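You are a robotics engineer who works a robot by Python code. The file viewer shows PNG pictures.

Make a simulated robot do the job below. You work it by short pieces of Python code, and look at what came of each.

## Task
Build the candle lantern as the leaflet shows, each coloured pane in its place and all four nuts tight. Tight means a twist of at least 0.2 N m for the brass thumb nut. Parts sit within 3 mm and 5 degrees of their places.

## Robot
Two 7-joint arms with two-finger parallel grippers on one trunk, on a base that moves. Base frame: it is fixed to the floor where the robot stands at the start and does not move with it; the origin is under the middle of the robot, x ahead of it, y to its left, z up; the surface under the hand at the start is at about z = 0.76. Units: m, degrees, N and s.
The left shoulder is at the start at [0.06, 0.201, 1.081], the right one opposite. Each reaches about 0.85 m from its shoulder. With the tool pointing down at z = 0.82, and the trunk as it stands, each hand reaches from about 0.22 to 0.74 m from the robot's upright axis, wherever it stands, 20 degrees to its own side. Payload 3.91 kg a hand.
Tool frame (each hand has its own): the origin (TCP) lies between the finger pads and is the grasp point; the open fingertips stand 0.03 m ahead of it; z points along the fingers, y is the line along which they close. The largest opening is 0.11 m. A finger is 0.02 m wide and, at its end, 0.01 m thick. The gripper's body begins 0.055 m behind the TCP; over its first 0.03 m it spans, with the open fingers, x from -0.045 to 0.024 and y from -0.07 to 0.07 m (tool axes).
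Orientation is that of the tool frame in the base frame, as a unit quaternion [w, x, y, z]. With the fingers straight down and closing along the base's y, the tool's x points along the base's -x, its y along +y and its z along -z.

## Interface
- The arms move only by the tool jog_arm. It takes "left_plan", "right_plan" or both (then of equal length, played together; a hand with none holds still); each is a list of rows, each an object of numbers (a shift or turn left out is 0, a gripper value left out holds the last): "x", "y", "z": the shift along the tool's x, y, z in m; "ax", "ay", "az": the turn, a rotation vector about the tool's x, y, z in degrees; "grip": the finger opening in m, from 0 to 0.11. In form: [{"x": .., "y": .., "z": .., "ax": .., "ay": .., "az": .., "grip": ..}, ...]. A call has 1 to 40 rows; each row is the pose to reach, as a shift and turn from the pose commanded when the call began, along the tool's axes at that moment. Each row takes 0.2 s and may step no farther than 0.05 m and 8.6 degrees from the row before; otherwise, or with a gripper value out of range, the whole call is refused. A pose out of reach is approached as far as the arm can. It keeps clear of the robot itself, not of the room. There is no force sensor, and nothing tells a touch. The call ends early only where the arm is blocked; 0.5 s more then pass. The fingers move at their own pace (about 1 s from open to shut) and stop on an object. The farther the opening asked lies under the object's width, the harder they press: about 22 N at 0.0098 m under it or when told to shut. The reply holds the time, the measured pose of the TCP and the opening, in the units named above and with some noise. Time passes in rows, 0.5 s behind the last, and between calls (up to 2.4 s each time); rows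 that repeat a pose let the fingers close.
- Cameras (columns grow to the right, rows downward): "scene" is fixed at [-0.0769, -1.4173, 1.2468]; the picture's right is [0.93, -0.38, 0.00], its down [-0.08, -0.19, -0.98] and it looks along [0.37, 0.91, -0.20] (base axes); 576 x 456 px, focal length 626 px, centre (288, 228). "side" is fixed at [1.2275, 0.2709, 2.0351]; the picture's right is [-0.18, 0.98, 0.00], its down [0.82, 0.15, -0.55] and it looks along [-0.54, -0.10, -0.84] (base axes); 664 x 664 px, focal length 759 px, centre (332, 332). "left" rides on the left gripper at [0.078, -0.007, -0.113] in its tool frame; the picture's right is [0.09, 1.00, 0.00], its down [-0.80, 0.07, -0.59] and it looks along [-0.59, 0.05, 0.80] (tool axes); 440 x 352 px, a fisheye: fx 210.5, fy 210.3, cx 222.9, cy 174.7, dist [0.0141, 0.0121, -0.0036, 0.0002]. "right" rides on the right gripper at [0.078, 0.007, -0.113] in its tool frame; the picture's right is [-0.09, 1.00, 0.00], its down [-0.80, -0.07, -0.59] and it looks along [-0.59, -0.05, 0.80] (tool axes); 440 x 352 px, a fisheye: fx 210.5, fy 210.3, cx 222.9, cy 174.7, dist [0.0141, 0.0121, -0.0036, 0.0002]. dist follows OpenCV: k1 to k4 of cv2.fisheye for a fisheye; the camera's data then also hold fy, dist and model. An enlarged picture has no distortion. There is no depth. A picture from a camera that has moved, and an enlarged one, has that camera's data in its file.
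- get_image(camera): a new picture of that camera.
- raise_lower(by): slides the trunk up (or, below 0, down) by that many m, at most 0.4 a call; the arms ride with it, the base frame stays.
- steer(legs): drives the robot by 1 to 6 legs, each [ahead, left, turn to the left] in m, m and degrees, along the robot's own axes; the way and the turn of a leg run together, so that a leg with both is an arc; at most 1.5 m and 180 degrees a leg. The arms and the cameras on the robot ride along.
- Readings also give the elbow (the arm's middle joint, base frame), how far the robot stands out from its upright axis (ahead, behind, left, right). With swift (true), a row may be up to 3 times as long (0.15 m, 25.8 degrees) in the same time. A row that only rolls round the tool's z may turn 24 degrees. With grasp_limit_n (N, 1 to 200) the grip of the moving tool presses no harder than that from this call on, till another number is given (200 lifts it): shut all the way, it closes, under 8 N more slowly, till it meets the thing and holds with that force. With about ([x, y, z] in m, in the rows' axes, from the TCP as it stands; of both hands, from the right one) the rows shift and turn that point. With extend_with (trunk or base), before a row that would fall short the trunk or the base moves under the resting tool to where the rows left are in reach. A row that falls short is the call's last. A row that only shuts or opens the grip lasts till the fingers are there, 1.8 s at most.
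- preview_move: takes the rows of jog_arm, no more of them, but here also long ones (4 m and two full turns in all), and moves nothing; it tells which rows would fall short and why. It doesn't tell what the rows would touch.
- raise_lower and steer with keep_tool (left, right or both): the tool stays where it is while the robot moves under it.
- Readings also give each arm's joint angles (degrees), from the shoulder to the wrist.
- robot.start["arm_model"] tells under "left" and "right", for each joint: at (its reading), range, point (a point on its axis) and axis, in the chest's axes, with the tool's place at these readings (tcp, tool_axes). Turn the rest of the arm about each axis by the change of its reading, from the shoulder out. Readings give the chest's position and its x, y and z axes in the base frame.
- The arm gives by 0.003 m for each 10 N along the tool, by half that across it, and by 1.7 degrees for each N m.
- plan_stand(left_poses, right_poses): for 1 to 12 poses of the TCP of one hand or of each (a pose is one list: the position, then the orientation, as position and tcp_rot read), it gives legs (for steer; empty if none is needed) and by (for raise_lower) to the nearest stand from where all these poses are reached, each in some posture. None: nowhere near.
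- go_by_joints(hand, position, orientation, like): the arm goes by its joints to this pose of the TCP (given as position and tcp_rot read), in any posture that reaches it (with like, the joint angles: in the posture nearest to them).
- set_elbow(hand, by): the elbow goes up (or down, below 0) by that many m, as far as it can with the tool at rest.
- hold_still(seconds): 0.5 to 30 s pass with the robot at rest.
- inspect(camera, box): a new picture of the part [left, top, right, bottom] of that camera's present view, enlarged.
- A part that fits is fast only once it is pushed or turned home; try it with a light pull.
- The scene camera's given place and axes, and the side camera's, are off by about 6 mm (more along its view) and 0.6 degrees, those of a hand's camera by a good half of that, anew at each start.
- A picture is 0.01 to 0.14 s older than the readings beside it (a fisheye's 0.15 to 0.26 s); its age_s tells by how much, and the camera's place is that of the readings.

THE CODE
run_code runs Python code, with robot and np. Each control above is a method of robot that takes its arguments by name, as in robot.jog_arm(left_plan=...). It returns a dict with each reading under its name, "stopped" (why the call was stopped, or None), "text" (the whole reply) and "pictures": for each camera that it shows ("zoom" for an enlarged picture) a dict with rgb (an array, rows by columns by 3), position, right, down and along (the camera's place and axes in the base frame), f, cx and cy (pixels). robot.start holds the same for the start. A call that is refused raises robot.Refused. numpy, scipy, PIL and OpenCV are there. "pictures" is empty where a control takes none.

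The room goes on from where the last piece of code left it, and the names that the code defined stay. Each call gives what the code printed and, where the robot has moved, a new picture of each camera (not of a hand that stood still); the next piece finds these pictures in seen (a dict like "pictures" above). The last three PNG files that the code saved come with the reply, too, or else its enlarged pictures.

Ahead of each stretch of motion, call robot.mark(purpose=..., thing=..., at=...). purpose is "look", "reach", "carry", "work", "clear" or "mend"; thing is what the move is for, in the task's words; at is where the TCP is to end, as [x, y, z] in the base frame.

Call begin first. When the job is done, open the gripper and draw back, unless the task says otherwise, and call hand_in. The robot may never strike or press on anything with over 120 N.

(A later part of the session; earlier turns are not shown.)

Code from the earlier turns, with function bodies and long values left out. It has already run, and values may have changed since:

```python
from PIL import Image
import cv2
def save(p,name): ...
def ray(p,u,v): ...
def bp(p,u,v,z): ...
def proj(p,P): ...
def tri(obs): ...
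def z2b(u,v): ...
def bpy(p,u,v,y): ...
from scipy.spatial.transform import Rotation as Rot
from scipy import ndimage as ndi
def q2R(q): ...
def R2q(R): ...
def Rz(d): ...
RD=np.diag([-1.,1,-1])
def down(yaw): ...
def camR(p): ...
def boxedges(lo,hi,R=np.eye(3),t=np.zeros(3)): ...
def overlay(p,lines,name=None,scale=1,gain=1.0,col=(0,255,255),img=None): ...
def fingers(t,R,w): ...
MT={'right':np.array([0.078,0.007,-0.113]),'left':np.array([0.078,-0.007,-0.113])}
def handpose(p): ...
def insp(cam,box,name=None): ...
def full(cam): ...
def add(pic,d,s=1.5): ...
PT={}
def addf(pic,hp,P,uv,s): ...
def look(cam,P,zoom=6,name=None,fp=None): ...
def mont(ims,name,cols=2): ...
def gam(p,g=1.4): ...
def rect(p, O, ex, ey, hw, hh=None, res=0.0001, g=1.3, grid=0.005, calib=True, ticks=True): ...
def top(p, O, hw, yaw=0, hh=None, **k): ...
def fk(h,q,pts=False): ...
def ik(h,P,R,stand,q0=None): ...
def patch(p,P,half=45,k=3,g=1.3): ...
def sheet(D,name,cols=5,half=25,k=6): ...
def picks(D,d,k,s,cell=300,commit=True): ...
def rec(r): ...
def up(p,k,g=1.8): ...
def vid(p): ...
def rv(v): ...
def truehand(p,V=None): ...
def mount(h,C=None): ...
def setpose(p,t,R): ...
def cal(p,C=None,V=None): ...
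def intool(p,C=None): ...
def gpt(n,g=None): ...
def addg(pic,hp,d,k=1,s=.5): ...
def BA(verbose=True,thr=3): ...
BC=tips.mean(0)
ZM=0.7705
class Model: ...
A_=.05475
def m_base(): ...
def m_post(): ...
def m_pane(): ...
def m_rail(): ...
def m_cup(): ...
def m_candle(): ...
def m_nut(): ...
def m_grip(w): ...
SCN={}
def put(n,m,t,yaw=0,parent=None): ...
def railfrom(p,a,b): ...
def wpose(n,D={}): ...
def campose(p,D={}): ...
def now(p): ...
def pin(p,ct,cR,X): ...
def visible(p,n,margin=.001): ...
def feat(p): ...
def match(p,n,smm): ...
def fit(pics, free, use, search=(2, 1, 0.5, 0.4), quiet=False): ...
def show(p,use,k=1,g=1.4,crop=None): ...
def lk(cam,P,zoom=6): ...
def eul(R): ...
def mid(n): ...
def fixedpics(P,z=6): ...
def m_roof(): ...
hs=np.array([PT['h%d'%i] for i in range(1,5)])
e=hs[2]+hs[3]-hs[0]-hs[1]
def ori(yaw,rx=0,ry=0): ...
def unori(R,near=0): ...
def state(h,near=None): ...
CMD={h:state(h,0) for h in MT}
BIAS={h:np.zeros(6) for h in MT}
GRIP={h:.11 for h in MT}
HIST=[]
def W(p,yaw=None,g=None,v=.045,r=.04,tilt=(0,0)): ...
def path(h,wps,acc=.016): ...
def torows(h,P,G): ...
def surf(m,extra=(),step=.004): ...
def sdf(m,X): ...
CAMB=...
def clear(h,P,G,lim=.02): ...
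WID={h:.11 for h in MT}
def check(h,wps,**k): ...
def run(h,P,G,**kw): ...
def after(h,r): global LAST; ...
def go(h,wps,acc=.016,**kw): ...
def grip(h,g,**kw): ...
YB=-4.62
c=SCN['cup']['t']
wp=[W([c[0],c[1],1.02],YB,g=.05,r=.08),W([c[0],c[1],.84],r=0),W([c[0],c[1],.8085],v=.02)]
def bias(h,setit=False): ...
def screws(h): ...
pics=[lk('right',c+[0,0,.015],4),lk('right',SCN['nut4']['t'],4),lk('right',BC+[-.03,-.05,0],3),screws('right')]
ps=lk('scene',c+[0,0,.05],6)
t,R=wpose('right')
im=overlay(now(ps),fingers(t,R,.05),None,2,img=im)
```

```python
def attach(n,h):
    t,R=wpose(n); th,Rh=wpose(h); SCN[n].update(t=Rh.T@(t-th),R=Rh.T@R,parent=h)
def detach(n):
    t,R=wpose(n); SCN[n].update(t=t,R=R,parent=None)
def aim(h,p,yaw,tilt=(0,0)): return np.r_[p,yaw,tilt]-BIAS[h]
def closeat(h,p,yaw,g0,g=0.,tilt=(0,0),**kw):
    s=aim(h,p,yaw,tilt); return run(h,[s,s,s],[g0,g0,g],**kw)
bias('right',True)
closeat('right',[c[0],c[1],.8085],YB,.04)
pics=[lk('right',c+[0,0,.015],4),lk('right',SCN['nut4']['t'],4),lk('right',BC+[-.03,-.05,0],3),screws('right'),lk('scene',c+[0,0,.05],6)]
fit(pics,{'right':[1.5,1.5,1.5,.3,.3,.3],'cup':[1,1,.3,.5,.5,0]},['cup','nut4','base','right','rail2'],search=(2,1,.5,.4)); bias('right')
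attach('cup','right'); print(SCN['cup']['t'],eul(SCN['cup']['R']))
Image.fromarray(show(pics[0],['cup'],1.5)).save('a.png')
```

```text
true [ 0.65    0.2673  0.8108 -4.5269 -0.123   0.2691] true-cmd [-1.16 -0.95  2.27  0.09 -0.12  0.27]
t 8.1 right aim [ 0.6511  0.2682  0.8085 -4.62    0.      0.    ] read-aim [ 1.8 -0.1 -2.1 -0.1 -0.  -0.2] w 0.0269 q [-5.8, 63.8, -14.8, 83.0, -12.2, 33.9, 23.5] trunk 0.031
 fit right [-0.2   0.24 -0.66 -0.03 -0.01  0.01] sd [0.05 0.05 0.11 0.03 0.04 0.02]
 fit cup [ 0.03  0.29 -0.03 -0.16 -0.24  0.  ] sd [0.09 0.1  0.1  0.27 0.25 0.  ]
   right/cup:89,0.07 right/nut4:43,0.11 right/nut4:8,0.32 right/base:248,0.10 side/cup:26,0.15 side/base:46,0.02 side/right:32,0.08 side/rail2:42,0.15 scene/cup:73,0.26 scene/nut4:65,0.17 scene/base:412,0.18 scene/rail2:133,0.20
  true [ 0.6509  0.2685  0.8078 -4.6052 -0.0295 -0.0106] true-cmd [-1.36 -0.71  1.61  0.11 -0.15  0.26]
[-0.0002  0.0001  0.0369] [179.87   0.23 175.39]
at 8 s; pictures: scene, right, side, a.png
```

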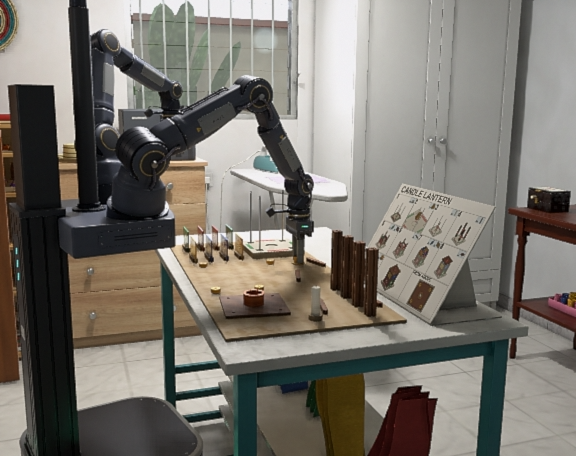

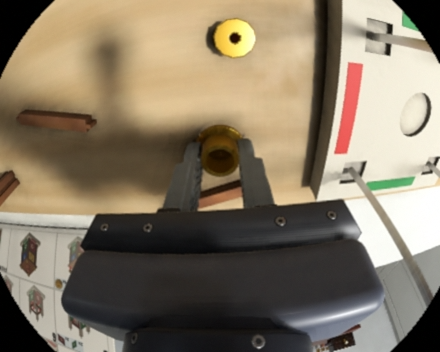

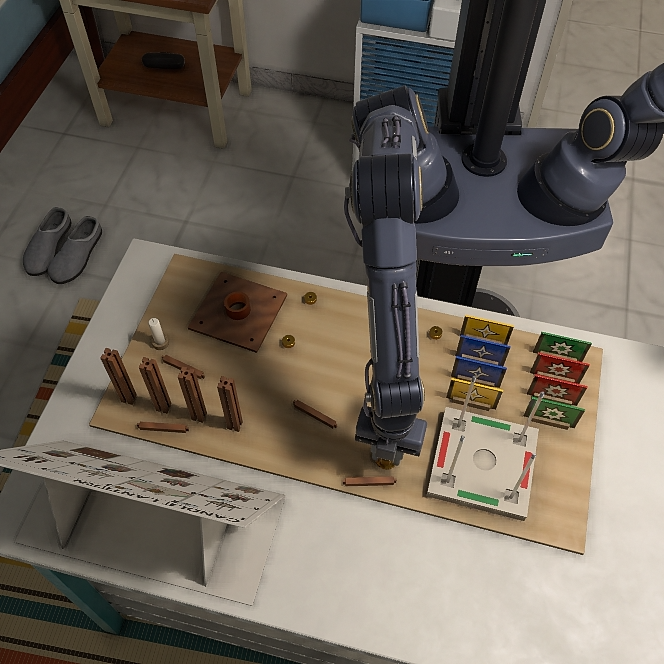

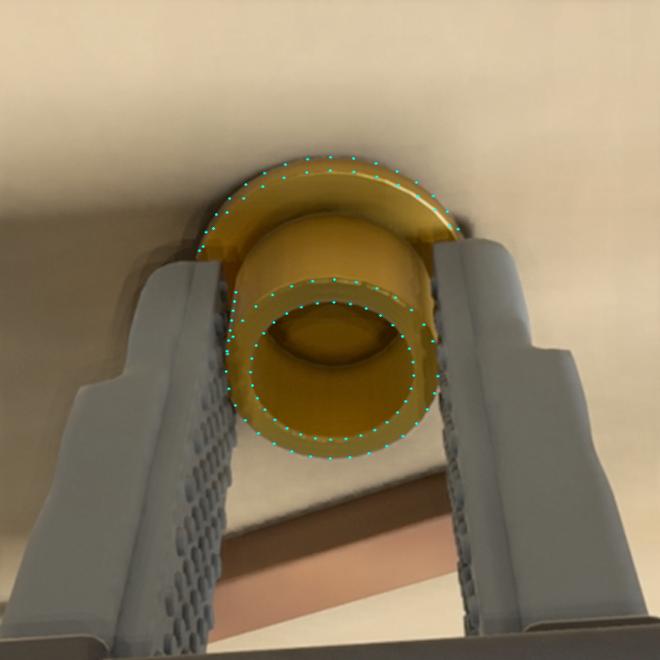

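```python
bias('right',True)
def bl(x,y,z=0): t,R=wpose('base'); return t+R@[x,y,z]
def tcpfor(n,P,yaw,tilt=(0,0),loc=(0,0,0)): return np.array(P)-ori(yaw,*tilt)@(SCN[n]['t']+SCN[n]['R']@np.array(loc))
p=tcpfor('cup',bl(0,0,.005),YB); s=state('right')
wp=[W([s[0],s[1],1.035],r=.07),W([p[0],p[1],1.035],r=.04),W(p+[0,0,.03],r=0),W(p,v=.015)]
P,G=path('right',wp); print(len(P),clear('right',P,G))
```

```text
true [ 0.6509  0.2685  0.8078 -4.6052 -0.0295 -0.0106] true-cmd [-1.36 -0.71  1.61  0.11 -0.15  0.26]
17 hand-mat:9.8@0 cup-mat:2.8@0 cup-rail1:18.7@0 cup-base:4.9@16 hand-base:11.9@16
at 8 s; pictures: none, as the robot has not moved
```

```python
robot.mark(purpose='carry',thing='candle cup',at=[float(x) for x in p-[0,0,.009]])
run('right',P,G)
def local(n,loc=(0,0,0)):
    t,R=wpose(n); tb,Rb=wpose('base'); return np.round(Rb.T@(t+R@np.array(loc)-tb)*1000,2),eul(Rb.T@R)
pics=[lk('right',bl(0,0,.01),4),lk('right',bl(-.05,0,0),2),lk('side',bl(0,0,.03),5),lk('scene',bl(0,0,.08),6)]
fit(pics,{'right':[1.5,1.5,1.5,.3,.3,.3],'cup':[.2,.1,.2,.2,.2,0]},['cup','base','right'],search=(3,2,1,.5,.4)); bias('right',True); print(local('cup'))
mont([show(p_,['cup','base','right']) for p_ in pics],'a.png',2)
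```

```text
t 11.9 right aim [ 0.6296  0.4373  0.8354 -4.6052  0.      0.    ] read-aim [ 2.5  1.1 -2.2 -0.1 -0.1 -0.2] w 0.0269 q [-23.7, 70.7, -13.0, 74.0, -10.1, 42.5, 40.8] trunk 0.031
 fit right [-0.7  -0.32  0.8  -0.1  -0.09 -0.04] sd [0.03 0.07 0.07 0.06 0.04 0.04]
 fit cup [ 0.   -0.03  0.1  -0.06  0.03  0.  ] sd [0.07 0.06 0.1  0.16 0.16 0.  ]
   right/cup:89,0.08 right/base:23,0.15 right/cup:87,0.14 right/base:426,0.06 side/cup:29,0.30 side/base:546,0.05 side/right:19,0.29 scene/cup:65,0.53 scene/base:707,0.16
  true [ 0.629   0.437   0.8362 -4.641  -0.096  -0.0946] true-cmd [-2.05 -1.03  2.41  0.07 -0.25  0.16]
(array([-0.6 , -0.46,  5.7 ]), array([-0.16, -0.3 ,  4.56]))
at 12 s; pictures: scene, right, side, a.png
```

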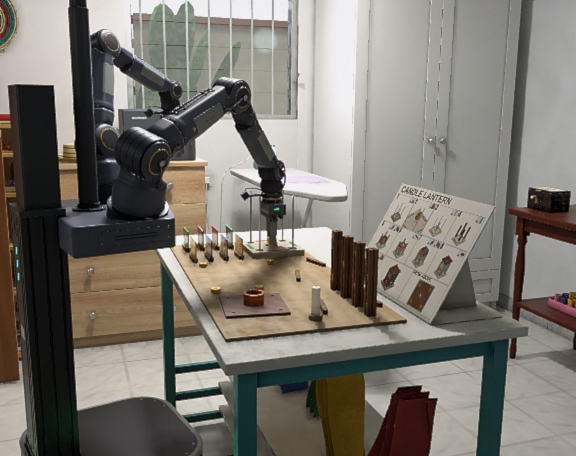

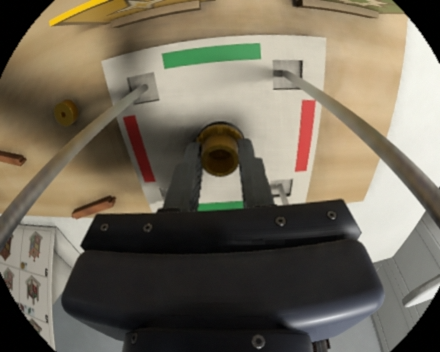

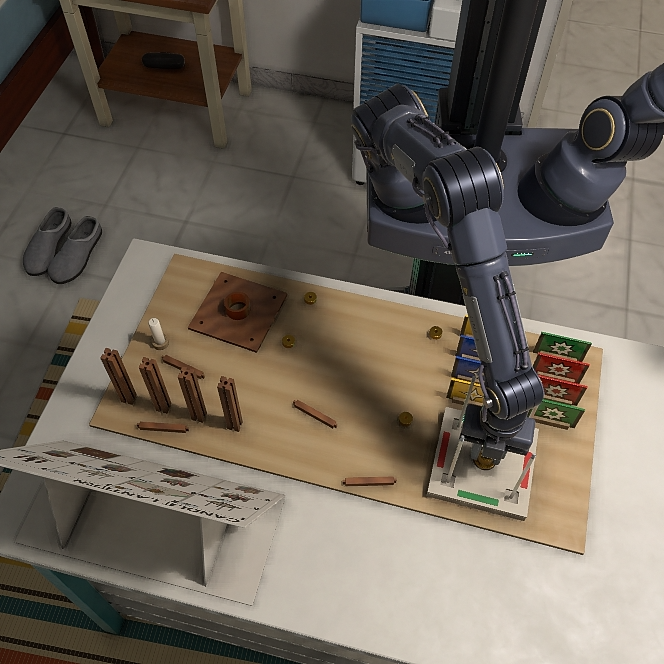

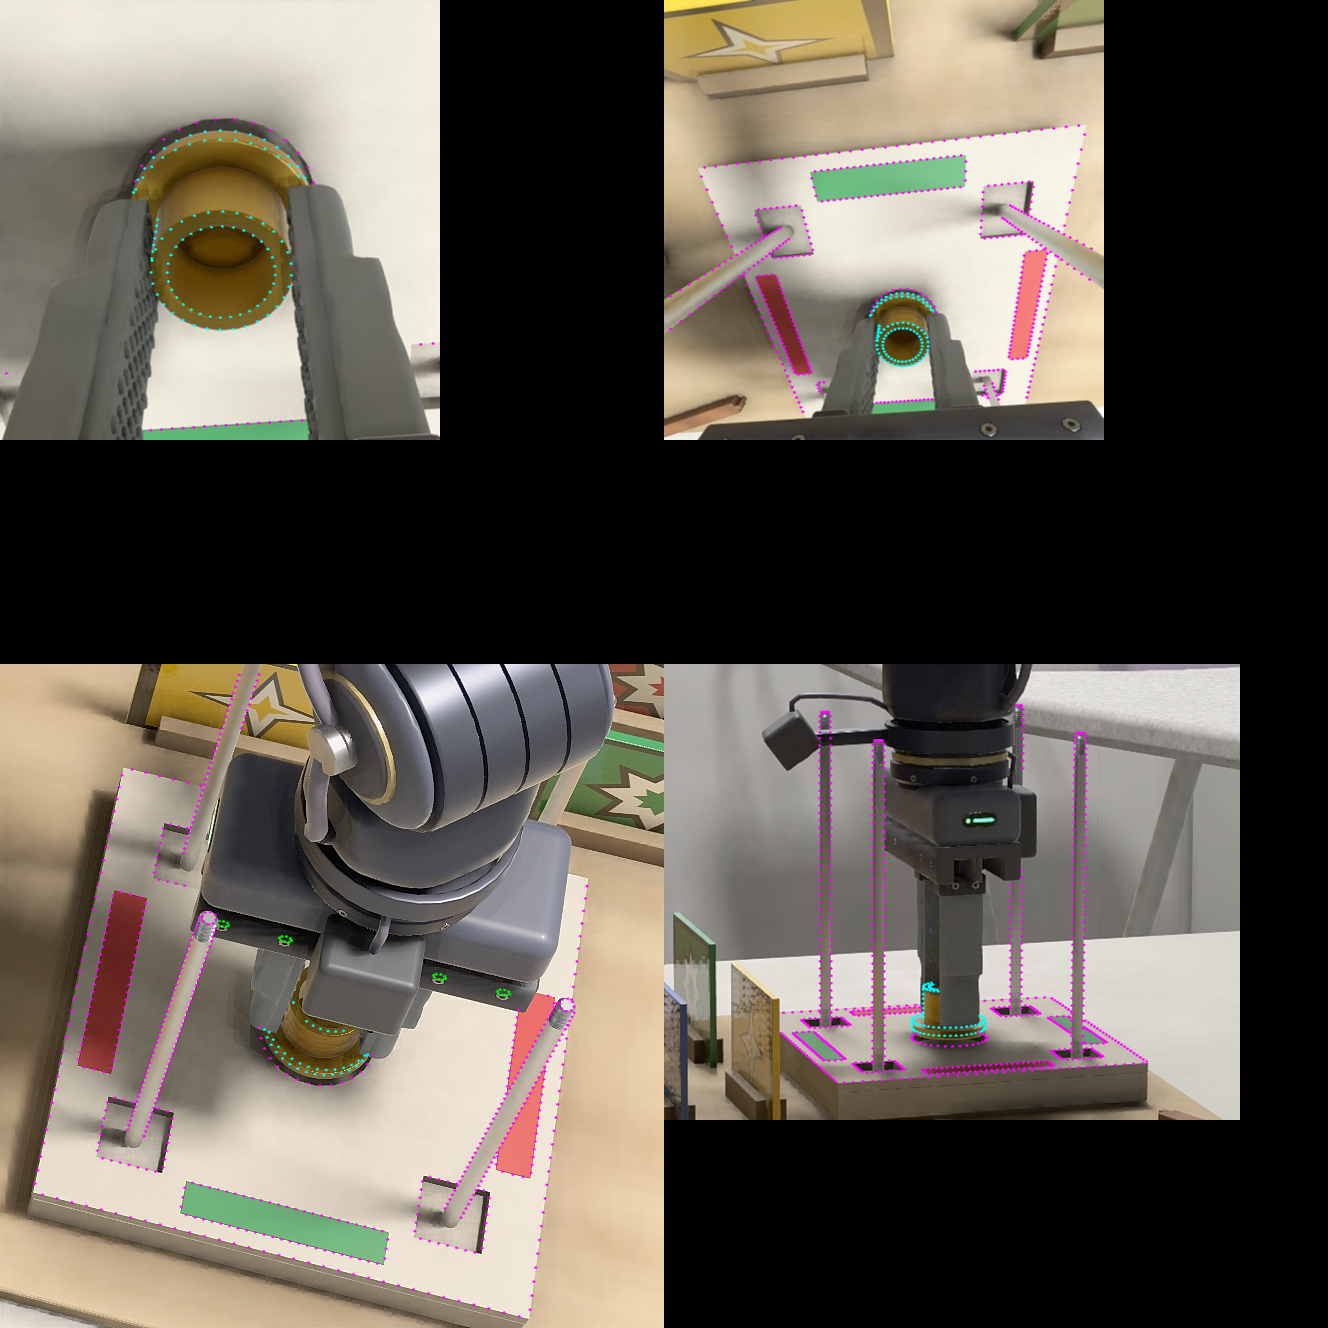

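```python
def still(h,s=.5):
    r=robot.hold_still(seconds=s); print('t',r['time_s']); return r
sv={k:(SCN[k]['t'].copy(),SCN[k]['R'].copy()) for k in('right','cup')}
fit(pics[2:],{'right':[1.5,1.5,1.5,.05,.05,.05]},['cup','base','right'],search=(1,.5,.4)); print('fixed only, before',local('cup'))
still('right')
pics=[lk('right',bl(0,0,.01),4),lk('right',bl(-.05,0,0),2),lk('side',bl(0,0,.03),5),lk('scene',bl(0,0,.08),6)]
fit(pics[:2],{'right':[1.5,1.5,1.5,.3,.3,.3]},['cup','base','right'],search=(2,1,.5,.4)); print('hand only',local('cup'))
fit(pics[2:],{'right':[1.5,1.5,1.5,.05,.05,.05]},['cup','base','right'],search=(1,.5,.4)); print('fixed only',local('cup'))
fit(pics,{'right':[1.5,1.5,1.5,.3,.3,.3],'cup':[.2,.1,.2,.2,.2,0]},['cup','base','right'],search=(1,.5,.4)); bias('right',True); print(local('cup'))
```

```text
fit right [-0.3  -0.92 -1.02 -0.   -0.01  0.  ] sd [0.1  0.18 0.13 0.05 0.05 0.05]
   side/cup:30,0.33 side/base:546,0.05 side/right:19,0.23 scene/cup:71,0.37 scene/base:705,0.16
fixed only, before (array([-0.83, -1.4 ,  4.69]), array([-0.17, -0.3 ,  4.56]))
t 12.4
 fit right [ 0.42  0.69 -0.72  0.01  0.   -0.02] sd [0.03 0.07 0.08 0.06 0.05 0.04]
   right/cup:89,0.08 right/base:11,0.06 right/cup:87,0.18 right/base:406,0.06
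hand only (array([-0.46, -0.67,  3.97]), array([-0.16, -0.3 ,  4.54]))
 fit right [ 0.31  0.17 -0.3   0.    0.    0.01] sd [0.07 0.11 0.1  0.05 0.04 0.05]
   side/cup:32,0.15 side/base:545,0.05 side/right:29,0.08 scene/cup:75,0.23 scene/base:698,0.16
fixed only (array([-0.17, -0.48,  3.66]), array([-0.16, -0.3 ,  4.55]))
 fit right [-0.28 -0.18  0.24  0.    0.03 -0.01] sd [0.03 0.05 0.07 0.05 0.04 0.03]
 fit cup [-0.11  0.    0.13  0.01 -0.    0.  ] sd [0.06 0.06 0.09 0.15 0.16 0.  ]
   right/cup:89,0.07 right/base:11,0.09 right/cup:87,0.16 right/base:408,0.06 side/cup:32,0.18 side/base:546,0.05 side/right:29,0.19 scene/cup:76,0.26 scene/base:699,0.16
  true [ 0.6291  0.4368  0.8344 -4.667  -0.0839 -0.0703] true-cmd [-1.91 -1.26  0.62  0.05 -0.24  0.19]
(array([-0.34, -0.67,  3.77]), array([-0.16, -0.27,  4.54]))
at 12 s; pictures: scene, side, 264_zoom.png, 265_zoom.png, 266_zoom.png
```

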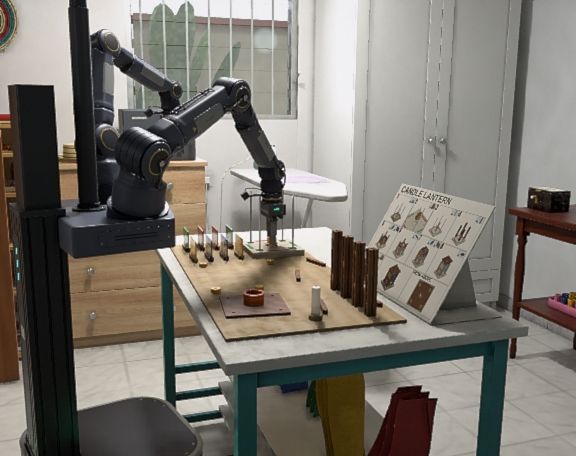

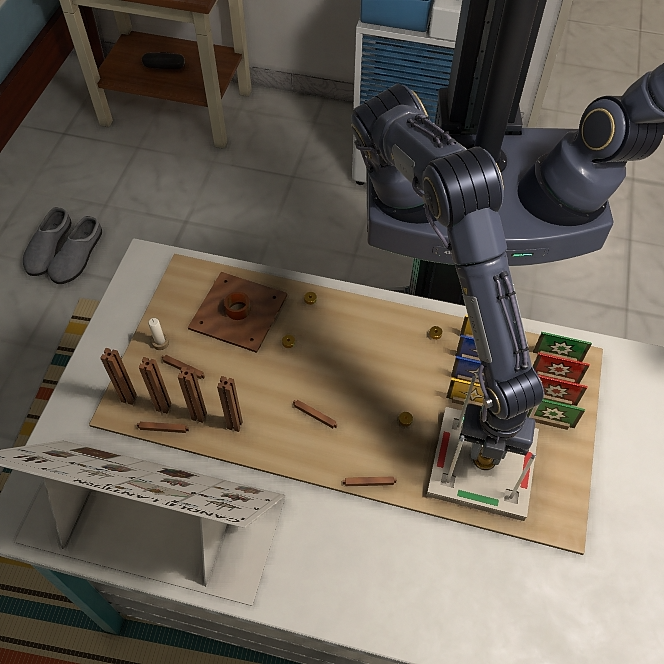

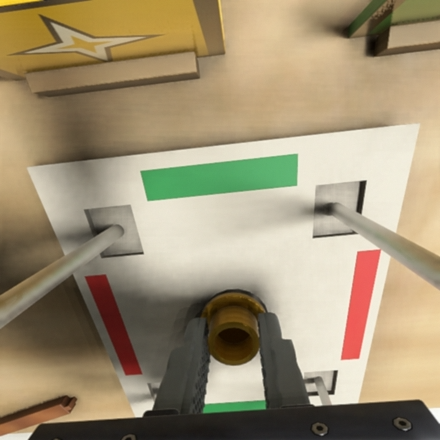

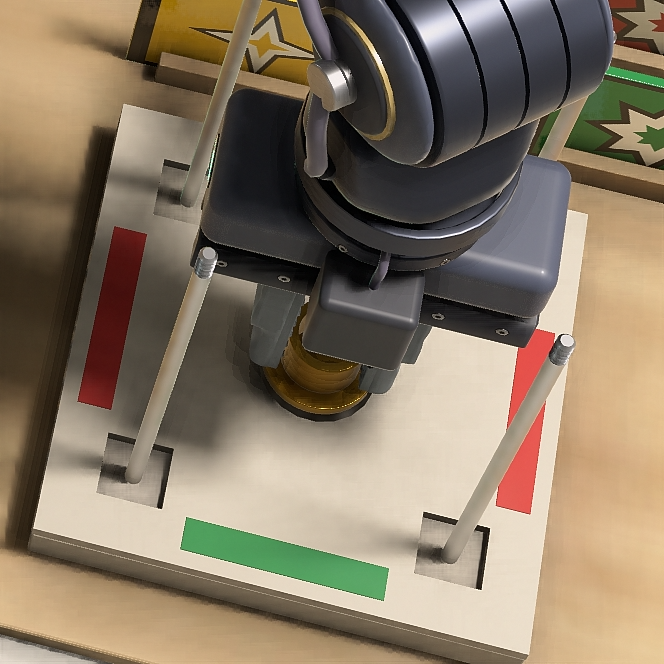

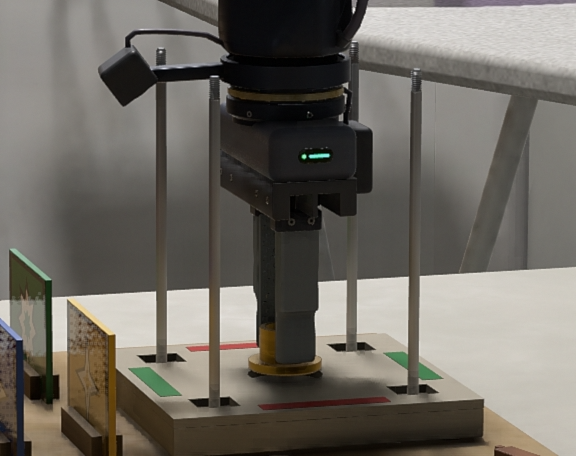

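```python
def tiny(): Image.fromarray(np.zeros((8,8,3),np.uint8)).save('a.png')
p1=tcpfor('cup',bl(0,0,.002),YB); p2=tcpfor('cup',bl(0,0,-.0055),YB)
go('right',[W(p1,YB,v=.002,r=0),W(p2,v=.0025)]); still('right')
pics=[lk('right',bl(0,0,.01),4),lk('right',bl(-.05,0,0),2),lk('side',bl(0,0,.03),5),lk('scene',bl(0,0,.08),6)]
fit(pics,{'right':[1.5,1.5,1.5,.3,.3,.3],'cup':[.2,.1,.5,.2,.2,0]},['cup','base','right'],search=(2,1,.5,.4)); bias('right'); print(local('cup'))
mont([up(pics[0],1),up(pics[3],2)[600:912,400:800]],'a.png',2)
```

```text
t 13.6 right aim [ 0.6295  0.4374  0.8251 -4.62    0.      0.    ] read-aim [ 1.9  1.9  0.2 -0.1 -0.1 -0.1] w 0.0269 q [-23.4, 71.9, -12.9, 73.3, -10.1, 42.0, 40.7] trunk 0.031
t 14.1
 fit right [ 0.34  0.01  0.99 -0.02 -0.09 -0.04] sd [0.03 0.05 0.07 0.05 0.05 0.03]
 fit cup [-0.02 -0.02  0.07  0.02  0.    0.  ] sd [0.09 0.06 0.14 0.16 0.17 0.  ]
   right/cup:74,0.07 right/base:11,0.11 right/cup:74,0.17 right/base:388,0.05 side/cup:16,0.35 side/base:544,0.05 side/right:29,0.17 scene/cup:23,0.31 scene/base:697,0.16
  true [ 0.6299  0.4374  0.8261 -4.6616 -0.0204 -0.0897] true-cmd [-1.57 -1.25  1.61  0.   -0.26  0.1 ]
(array([ 0.41,  0.02, -4.57]), array([-0.11, -0.29,  4.54]))
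at 14 s; pictures: scene, right, side, a.png
```

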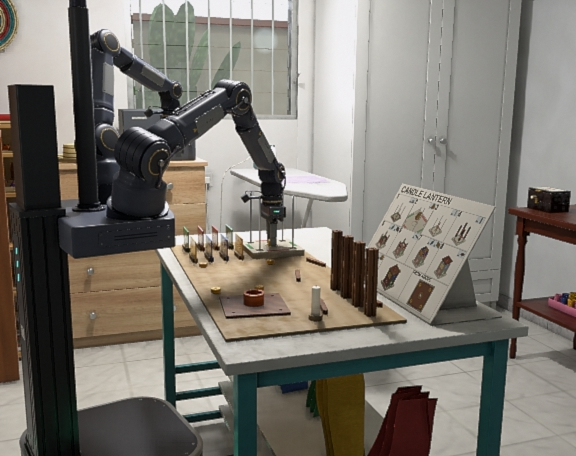

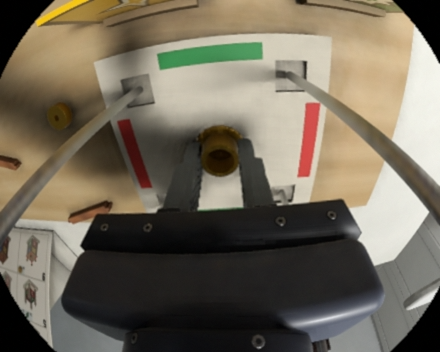

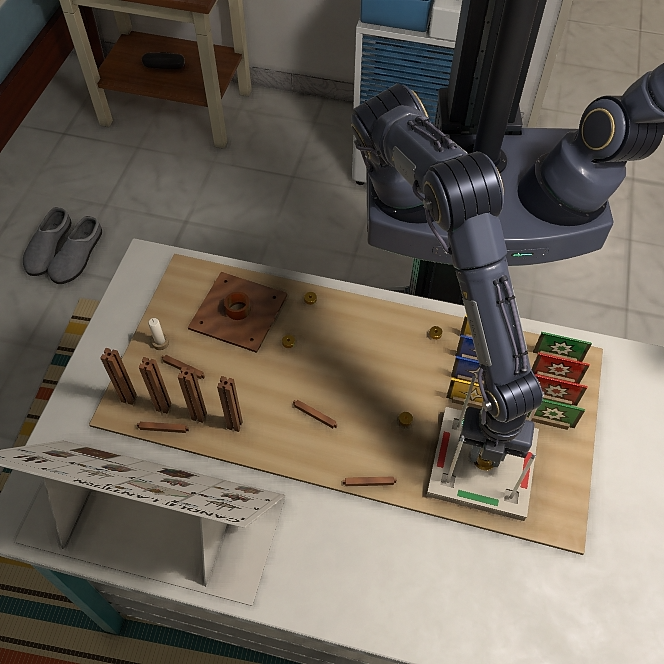

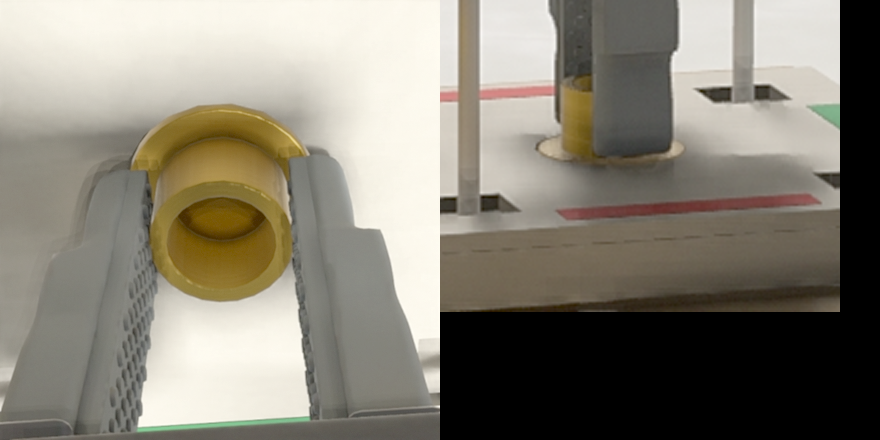

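```python
def release(h,n,g):
    detach(n); return grip(h,g)
def upright(n):
    t,R=wpose(n); SCN[n]['R']=Rz(eul(R)[2])
robot.mark(purpose='clear',thing='candle cup',at=[float(x) for x in np.r_[state('right')[:2],1.02]])
release('right','cup',.045); upright('cup')
s=state('right'); c=SCN['candle']['t']
wp=[W([s[0],s[1],1.05],r=.05),W([.56,.15,1.04],r=.15),W([c[0],c[1],.97],r=.07),W([c[0],c[1],.86],r=0),W([c[0],c[1],.840],v=.012)]
P,G=path('right',wp); print(len(P),clear('right',P,G)); print(robot.preview_move(right_plan=torows('right',P,G))['text']); tiny()
```

```text
t 15.1 right aim [ 0.6295  0.4374  0.8251 -4.62    0.      0.    ] read-aim [ 3.1  0.7 -1.1 -0.1 -0.1 -0.1] w 0.0451 q [-23.3, 72.0, -13.0, 73.2, -10.1, 42.0, 40.7] trunk 0.031
26 hand-base:4.3@0 hand-cup:5.3@0 hand-candle:12.7@24
every row is in reach
at 15 s; pictures: scene, right, side, a.png
```

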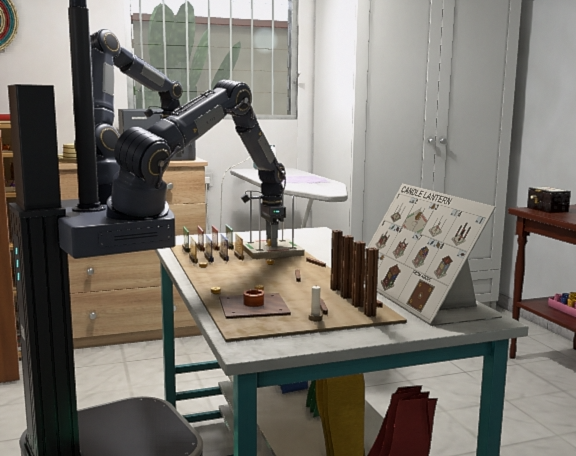

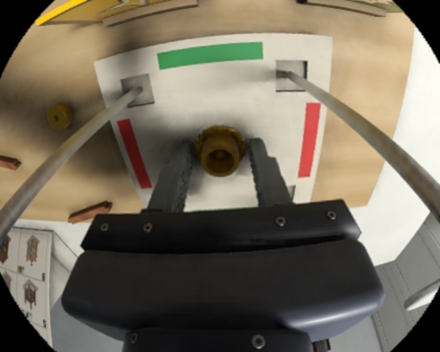

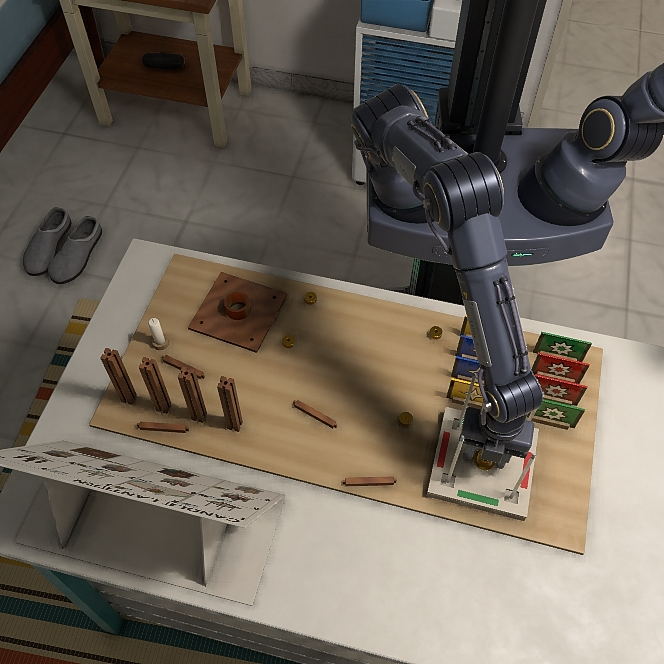

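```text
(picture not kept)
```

```python
robot.mark(purpose='reach',thing='candle',at=[float(c[0]),float(c[1]),.84])
run('right',P,G); still('right')
def m_candle():
    m=Model(); m.cylinder(0,0,.0098,0,.0735); m.circ(0,0,.0098,0.0008,24); m.circ(0,0,.0098,.0735,24); return m
SCN['candle']['m']=m_candle()
def tiles(h): return [insp(h,b) for b in ([40,40,186,186],[150,0,296,146],[260,40,406,186])]
def statics(): return [n for n in SCN if n not in MT]
def locate(h,free={},near=None,setbias=True,search=(3,2,1,.5,.4),extra=[],use=None,quiet=False,sig=[1.5,1.5,1.5,.3,.3,.3]):
    global PICS
    t,R=wpose(h); near=t+R@[0,0,.02] if near is None else near
    PICS=[lk(h,near,5),lk('side',(near+t)/2+[0,0,.02],6),lk('scene',(near+t)/2+[0,0,.02],6)]+tiles(h)+list(extra)
    fit(PICS,{h:sig,**free},use or statics()+[h],search=search,quiet=quiet); bias(h,setbias)
def view(names,k=1,idx=(0,1,2)):
    mont([show(PICS[i],names,k*(1.5 if PICS[i]['cam'] in MT else 1),1.6) for i in idx],'a.png',3)
fit([lk('side',mid('roof'),4),lk('scene',mid('roof'),4)],{'roof':[1,1,.5,0,0,.5]},['roof'])
locate('right'); 
mont([show(PICS[0],['candle','right'],1.5),show(PICS[1],['candle','right','roof']),show(PICS[4],['candle','right','roof'],1.5)],'a.png',3)
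```

```text
t 21.6 right aim [ 0.4914 -0.2003  0.84   -4.62    0.      0.    ] read-aim [ 1.6  2.8 -0.9 -0.1  0.1 -0.2] w 0.0451 q [48.2, 44.3, -19.9, 80.8, 6.8, 39.0, -51.0] trunk 0.031
t 22.1
 fit roof [-0.3  -0.06 -0.09  0.    0.    0.01] sd [0.07 0.07 0.06 0.   0.   0.06]
   side/roof:308,0.55 scene/roof:296,0.34
 fit right [ 0.8  -0.65  0.31 -0.13 -0.2   0.48] sd [0.13 0.11 0.24 0.09 0.1  0.04]
   right/candle:23,0.22 right/rail4:15,0.25 side/post1:151,0.05 side/post2:108,0.04 side/post3:52,0.05 side/candle:35,0.22 side/rail4:83,0.35 side/roof:46,0.77 side/right:6,0.04 scene/base:76,0.17 scene/post2:191,0.15 scene/post3:171,0.15 scene/post4:79,0.18 scene/nut4:43,0.18 scene/candle:37,0.18 scene/rail2:141,0.15 scene/rail4:68,0.27 scene/roof:58,0.22 right/candle:17,0.43 right/roof:3,0.08 right/rail2:22,0.37 right/rail4:46,0.27 right/roof:32,0.58
  true [ 0.4922 -0.201   0.8403 -4.1448 -0.127  -0.2019] true-cmd [-1.11 -1.91  0.93  0.52 -0.36 -0.01]
at 22 s; pictures: scene, right, side, a.png
```

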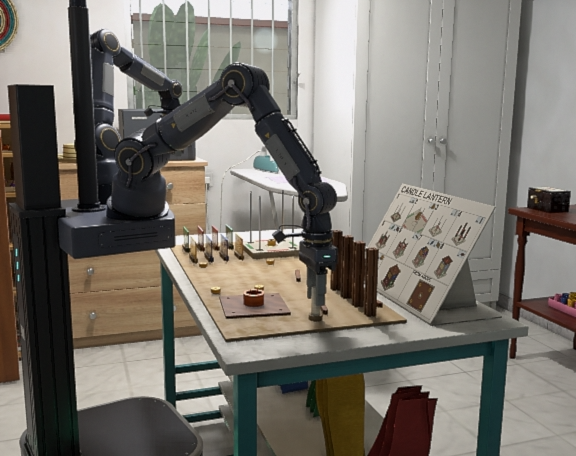

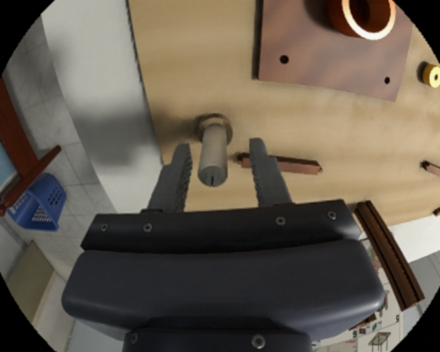

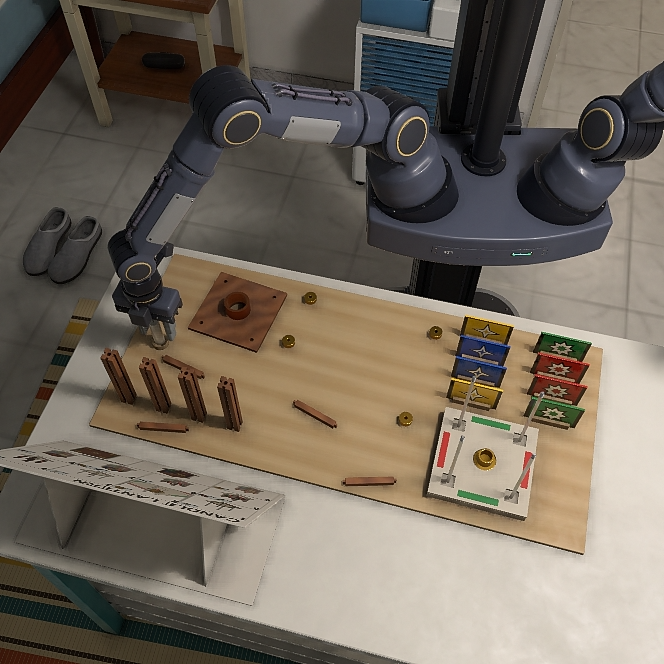

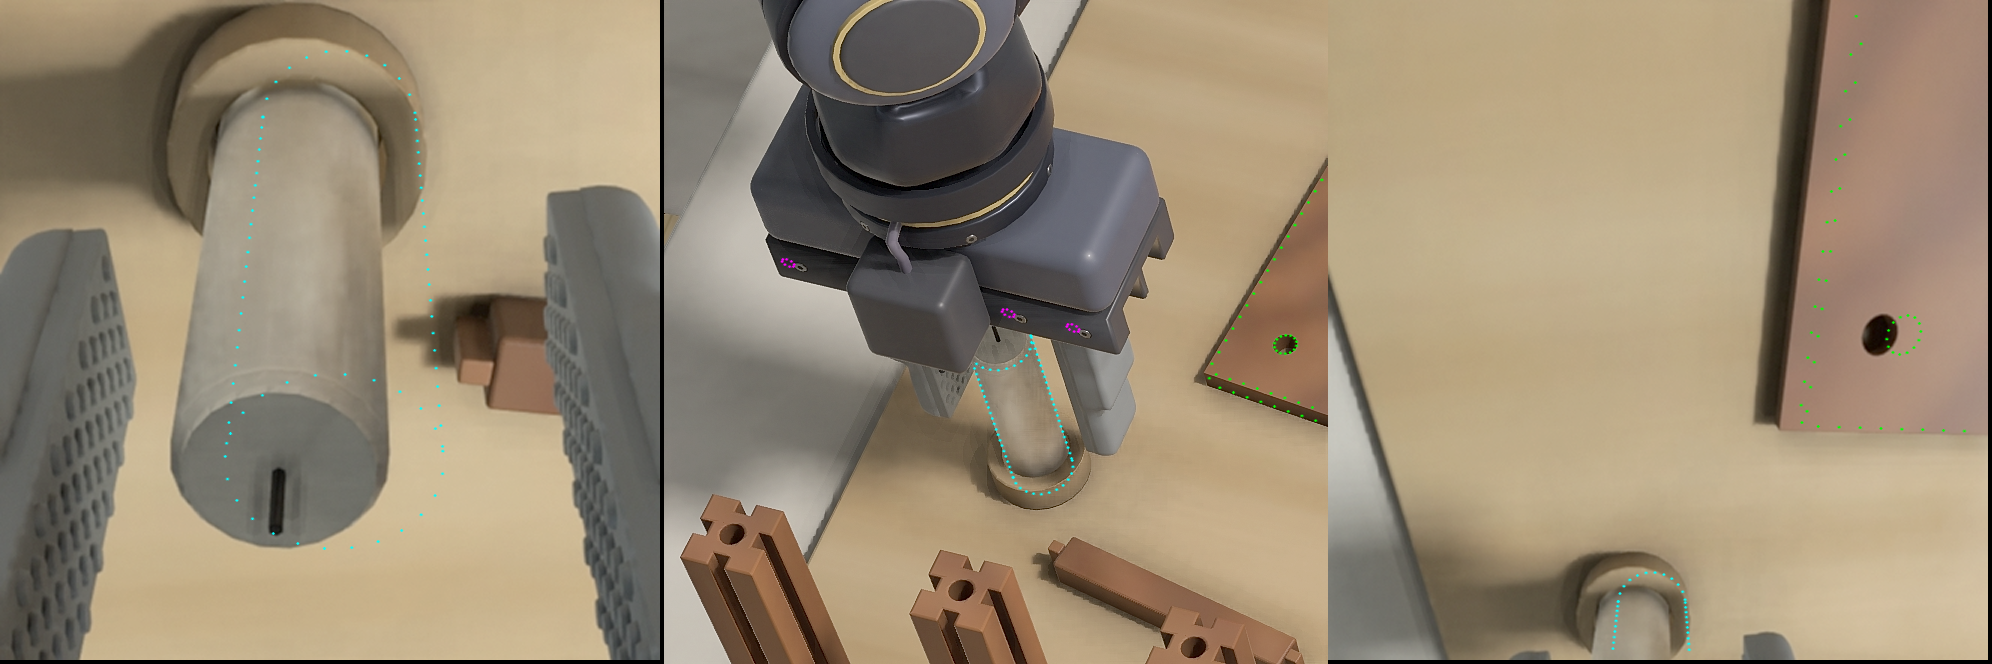

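```python
def coarse(pics,k,use,rng=(7,7,5),step=.5,quiet=False):
    g=np.array(np.meshgrid(*[np.arange(-r,r+.01,step) for r in rng])).reshape(3,-1).T; S=np.zeros(len(g))
    for p in pics:
        for n in use:
            P,T=visible(p,n,.002)
            if not len(P): continue
            ct,cR=campose(p); t,R=wpose(n); X=P@R.T+t; uv,z=pin(p,ct,cR,X); tg=pin(p,ct,cR,X+1e-4*T@R.T)[0]-uv
            tg/=np.linalg.norm(tg,axis=1,keepdims=True)+1e-12; nr=np.c_[-tg[:,1],tg[:,0]]; J=[]
            for a in range(3):
                D={k:np.eye(6)[a]*1e-3}; t2,R2=wpose(n,D); J.append(((pin(p,*campose(p,D),P@R2.T+t2)[0]-uv)*nr).sum(1))
            J=np.array(J).T
            if np.abs(J).max()<.05: continue
            pxmm=p['f']/np.median(z)*1e-3; m=int(np.ceil((np.abs(J)@rng).max()))+3; o=np.arange(-m,m+1.); acc=0
            for a in(-2,0,2):
                q=(uv[:,None]+o[None,:,None]*nr[:,None]+a*tg[:,None]-.5).astype(np.float32); acc=acc+cv2.remap(feat(p),q[...,0],q[...,1],cv2.INTER_LINEAR,borderMode=cv2.BORDER_REPLICATE)/3
            G=np.linalg.norm(np.gradient(acc,axis=1),axis=2); G=np.sqrt(np.minimum(G,.05)); w=max(.3*pxmm,.7)
            G=ndi.gaussian_filter1d(G,w,axis=1)-ndi.gaussian_filter1d(G,w*5,axis=1)
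            sel=np.arange(0,len(P),max(len(P)//80,1)); wt=np.sqrt(len(P)/len(sel))*(3 if n in MT else 1)
            for i in sel: S+=wt*G[i][np.round(g@J[i]+m).astype(int)]
    d=g[S.argmax()]; SCN[k]['t']=SCN[k]['t']+d*1e-3
    far=np.linalg.norm(g-d,axis=1)>2.5
    if not quiet: print(' coarse',k,d,'score %.1f next %.1f'%(S.max(),S[far].max() if far.any() else 0))
def reset(h): s=CMD[h]+BIAS[h]; SCN[h].update(t=s[:3].copy(),R=ori(*s[3:]))
pr=lk('side',mid('roof'),4); t,R=wpose('roof')
a=rect(pr,t+R@[0,0,.008],R[:,1],R[:,0],.085,res=.0002,grid=.01)
b=rect(lk('scene',mid('roof'),6),t+[0,0,.02],[.94,-.34,0],[0,0,-1],.04,res=.0001)
mont([a,b],'b.png')
BIAS['right']=np.array([-1.91e-3,-1.26e-3,.62e-3,.05,-.24,.19]); reset('right')
use=[n for n in statics() if n!='roof']+['right']
coarse(PICS,'right',use); fit(PICS,{'right':[1,1,1,.3,.3,.3]},use,search=(1.5,1,.5,.4)); bias('right')
mont([show(PICS[0],['candle','right','rail4'],1.5),show(PICS[1],['candle','right','roof']),show(PICS[4],['candle','right','roof'],1.5)],'a.png',3)
```

```text
coarse right [ 3.5  4.  -1.5] score 9.8 next 8.8
 fit right [-0.56 -0.12  0.66  0.13  0.16  0.13] sd [0.11 0.05 0.19 0.06 0.09 0.05]
   right/candle:65,0.05 right/rail4:41,0.17 side/post1:151,0.05 side/post2:108,0.04 side/post3:52,0.05 side/candle:42,0.14 side/rail4:83,0.35 side/right:7,0.23 scene/base:77,0.17 scene/post2:191,0.15 scene/post3:171,0.15 scene/post4:78,0.18 scene/nut4:43,0.18 scene/candle:37,0.18 scene/rail2:141,0.15 scene/rail4:69,0.27 right/candle:30,0.12 right/rail2:24,0.87 right/rail4:62,0.29
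  true [ 0.4943 -0.1964  0.8392 -4.4904  0.1251  0.1644] true-cmd [ 1.03  2.62 -0.22  0.18 -0.11  0.35]
at 22 s; pictures: b.png, a.png
```

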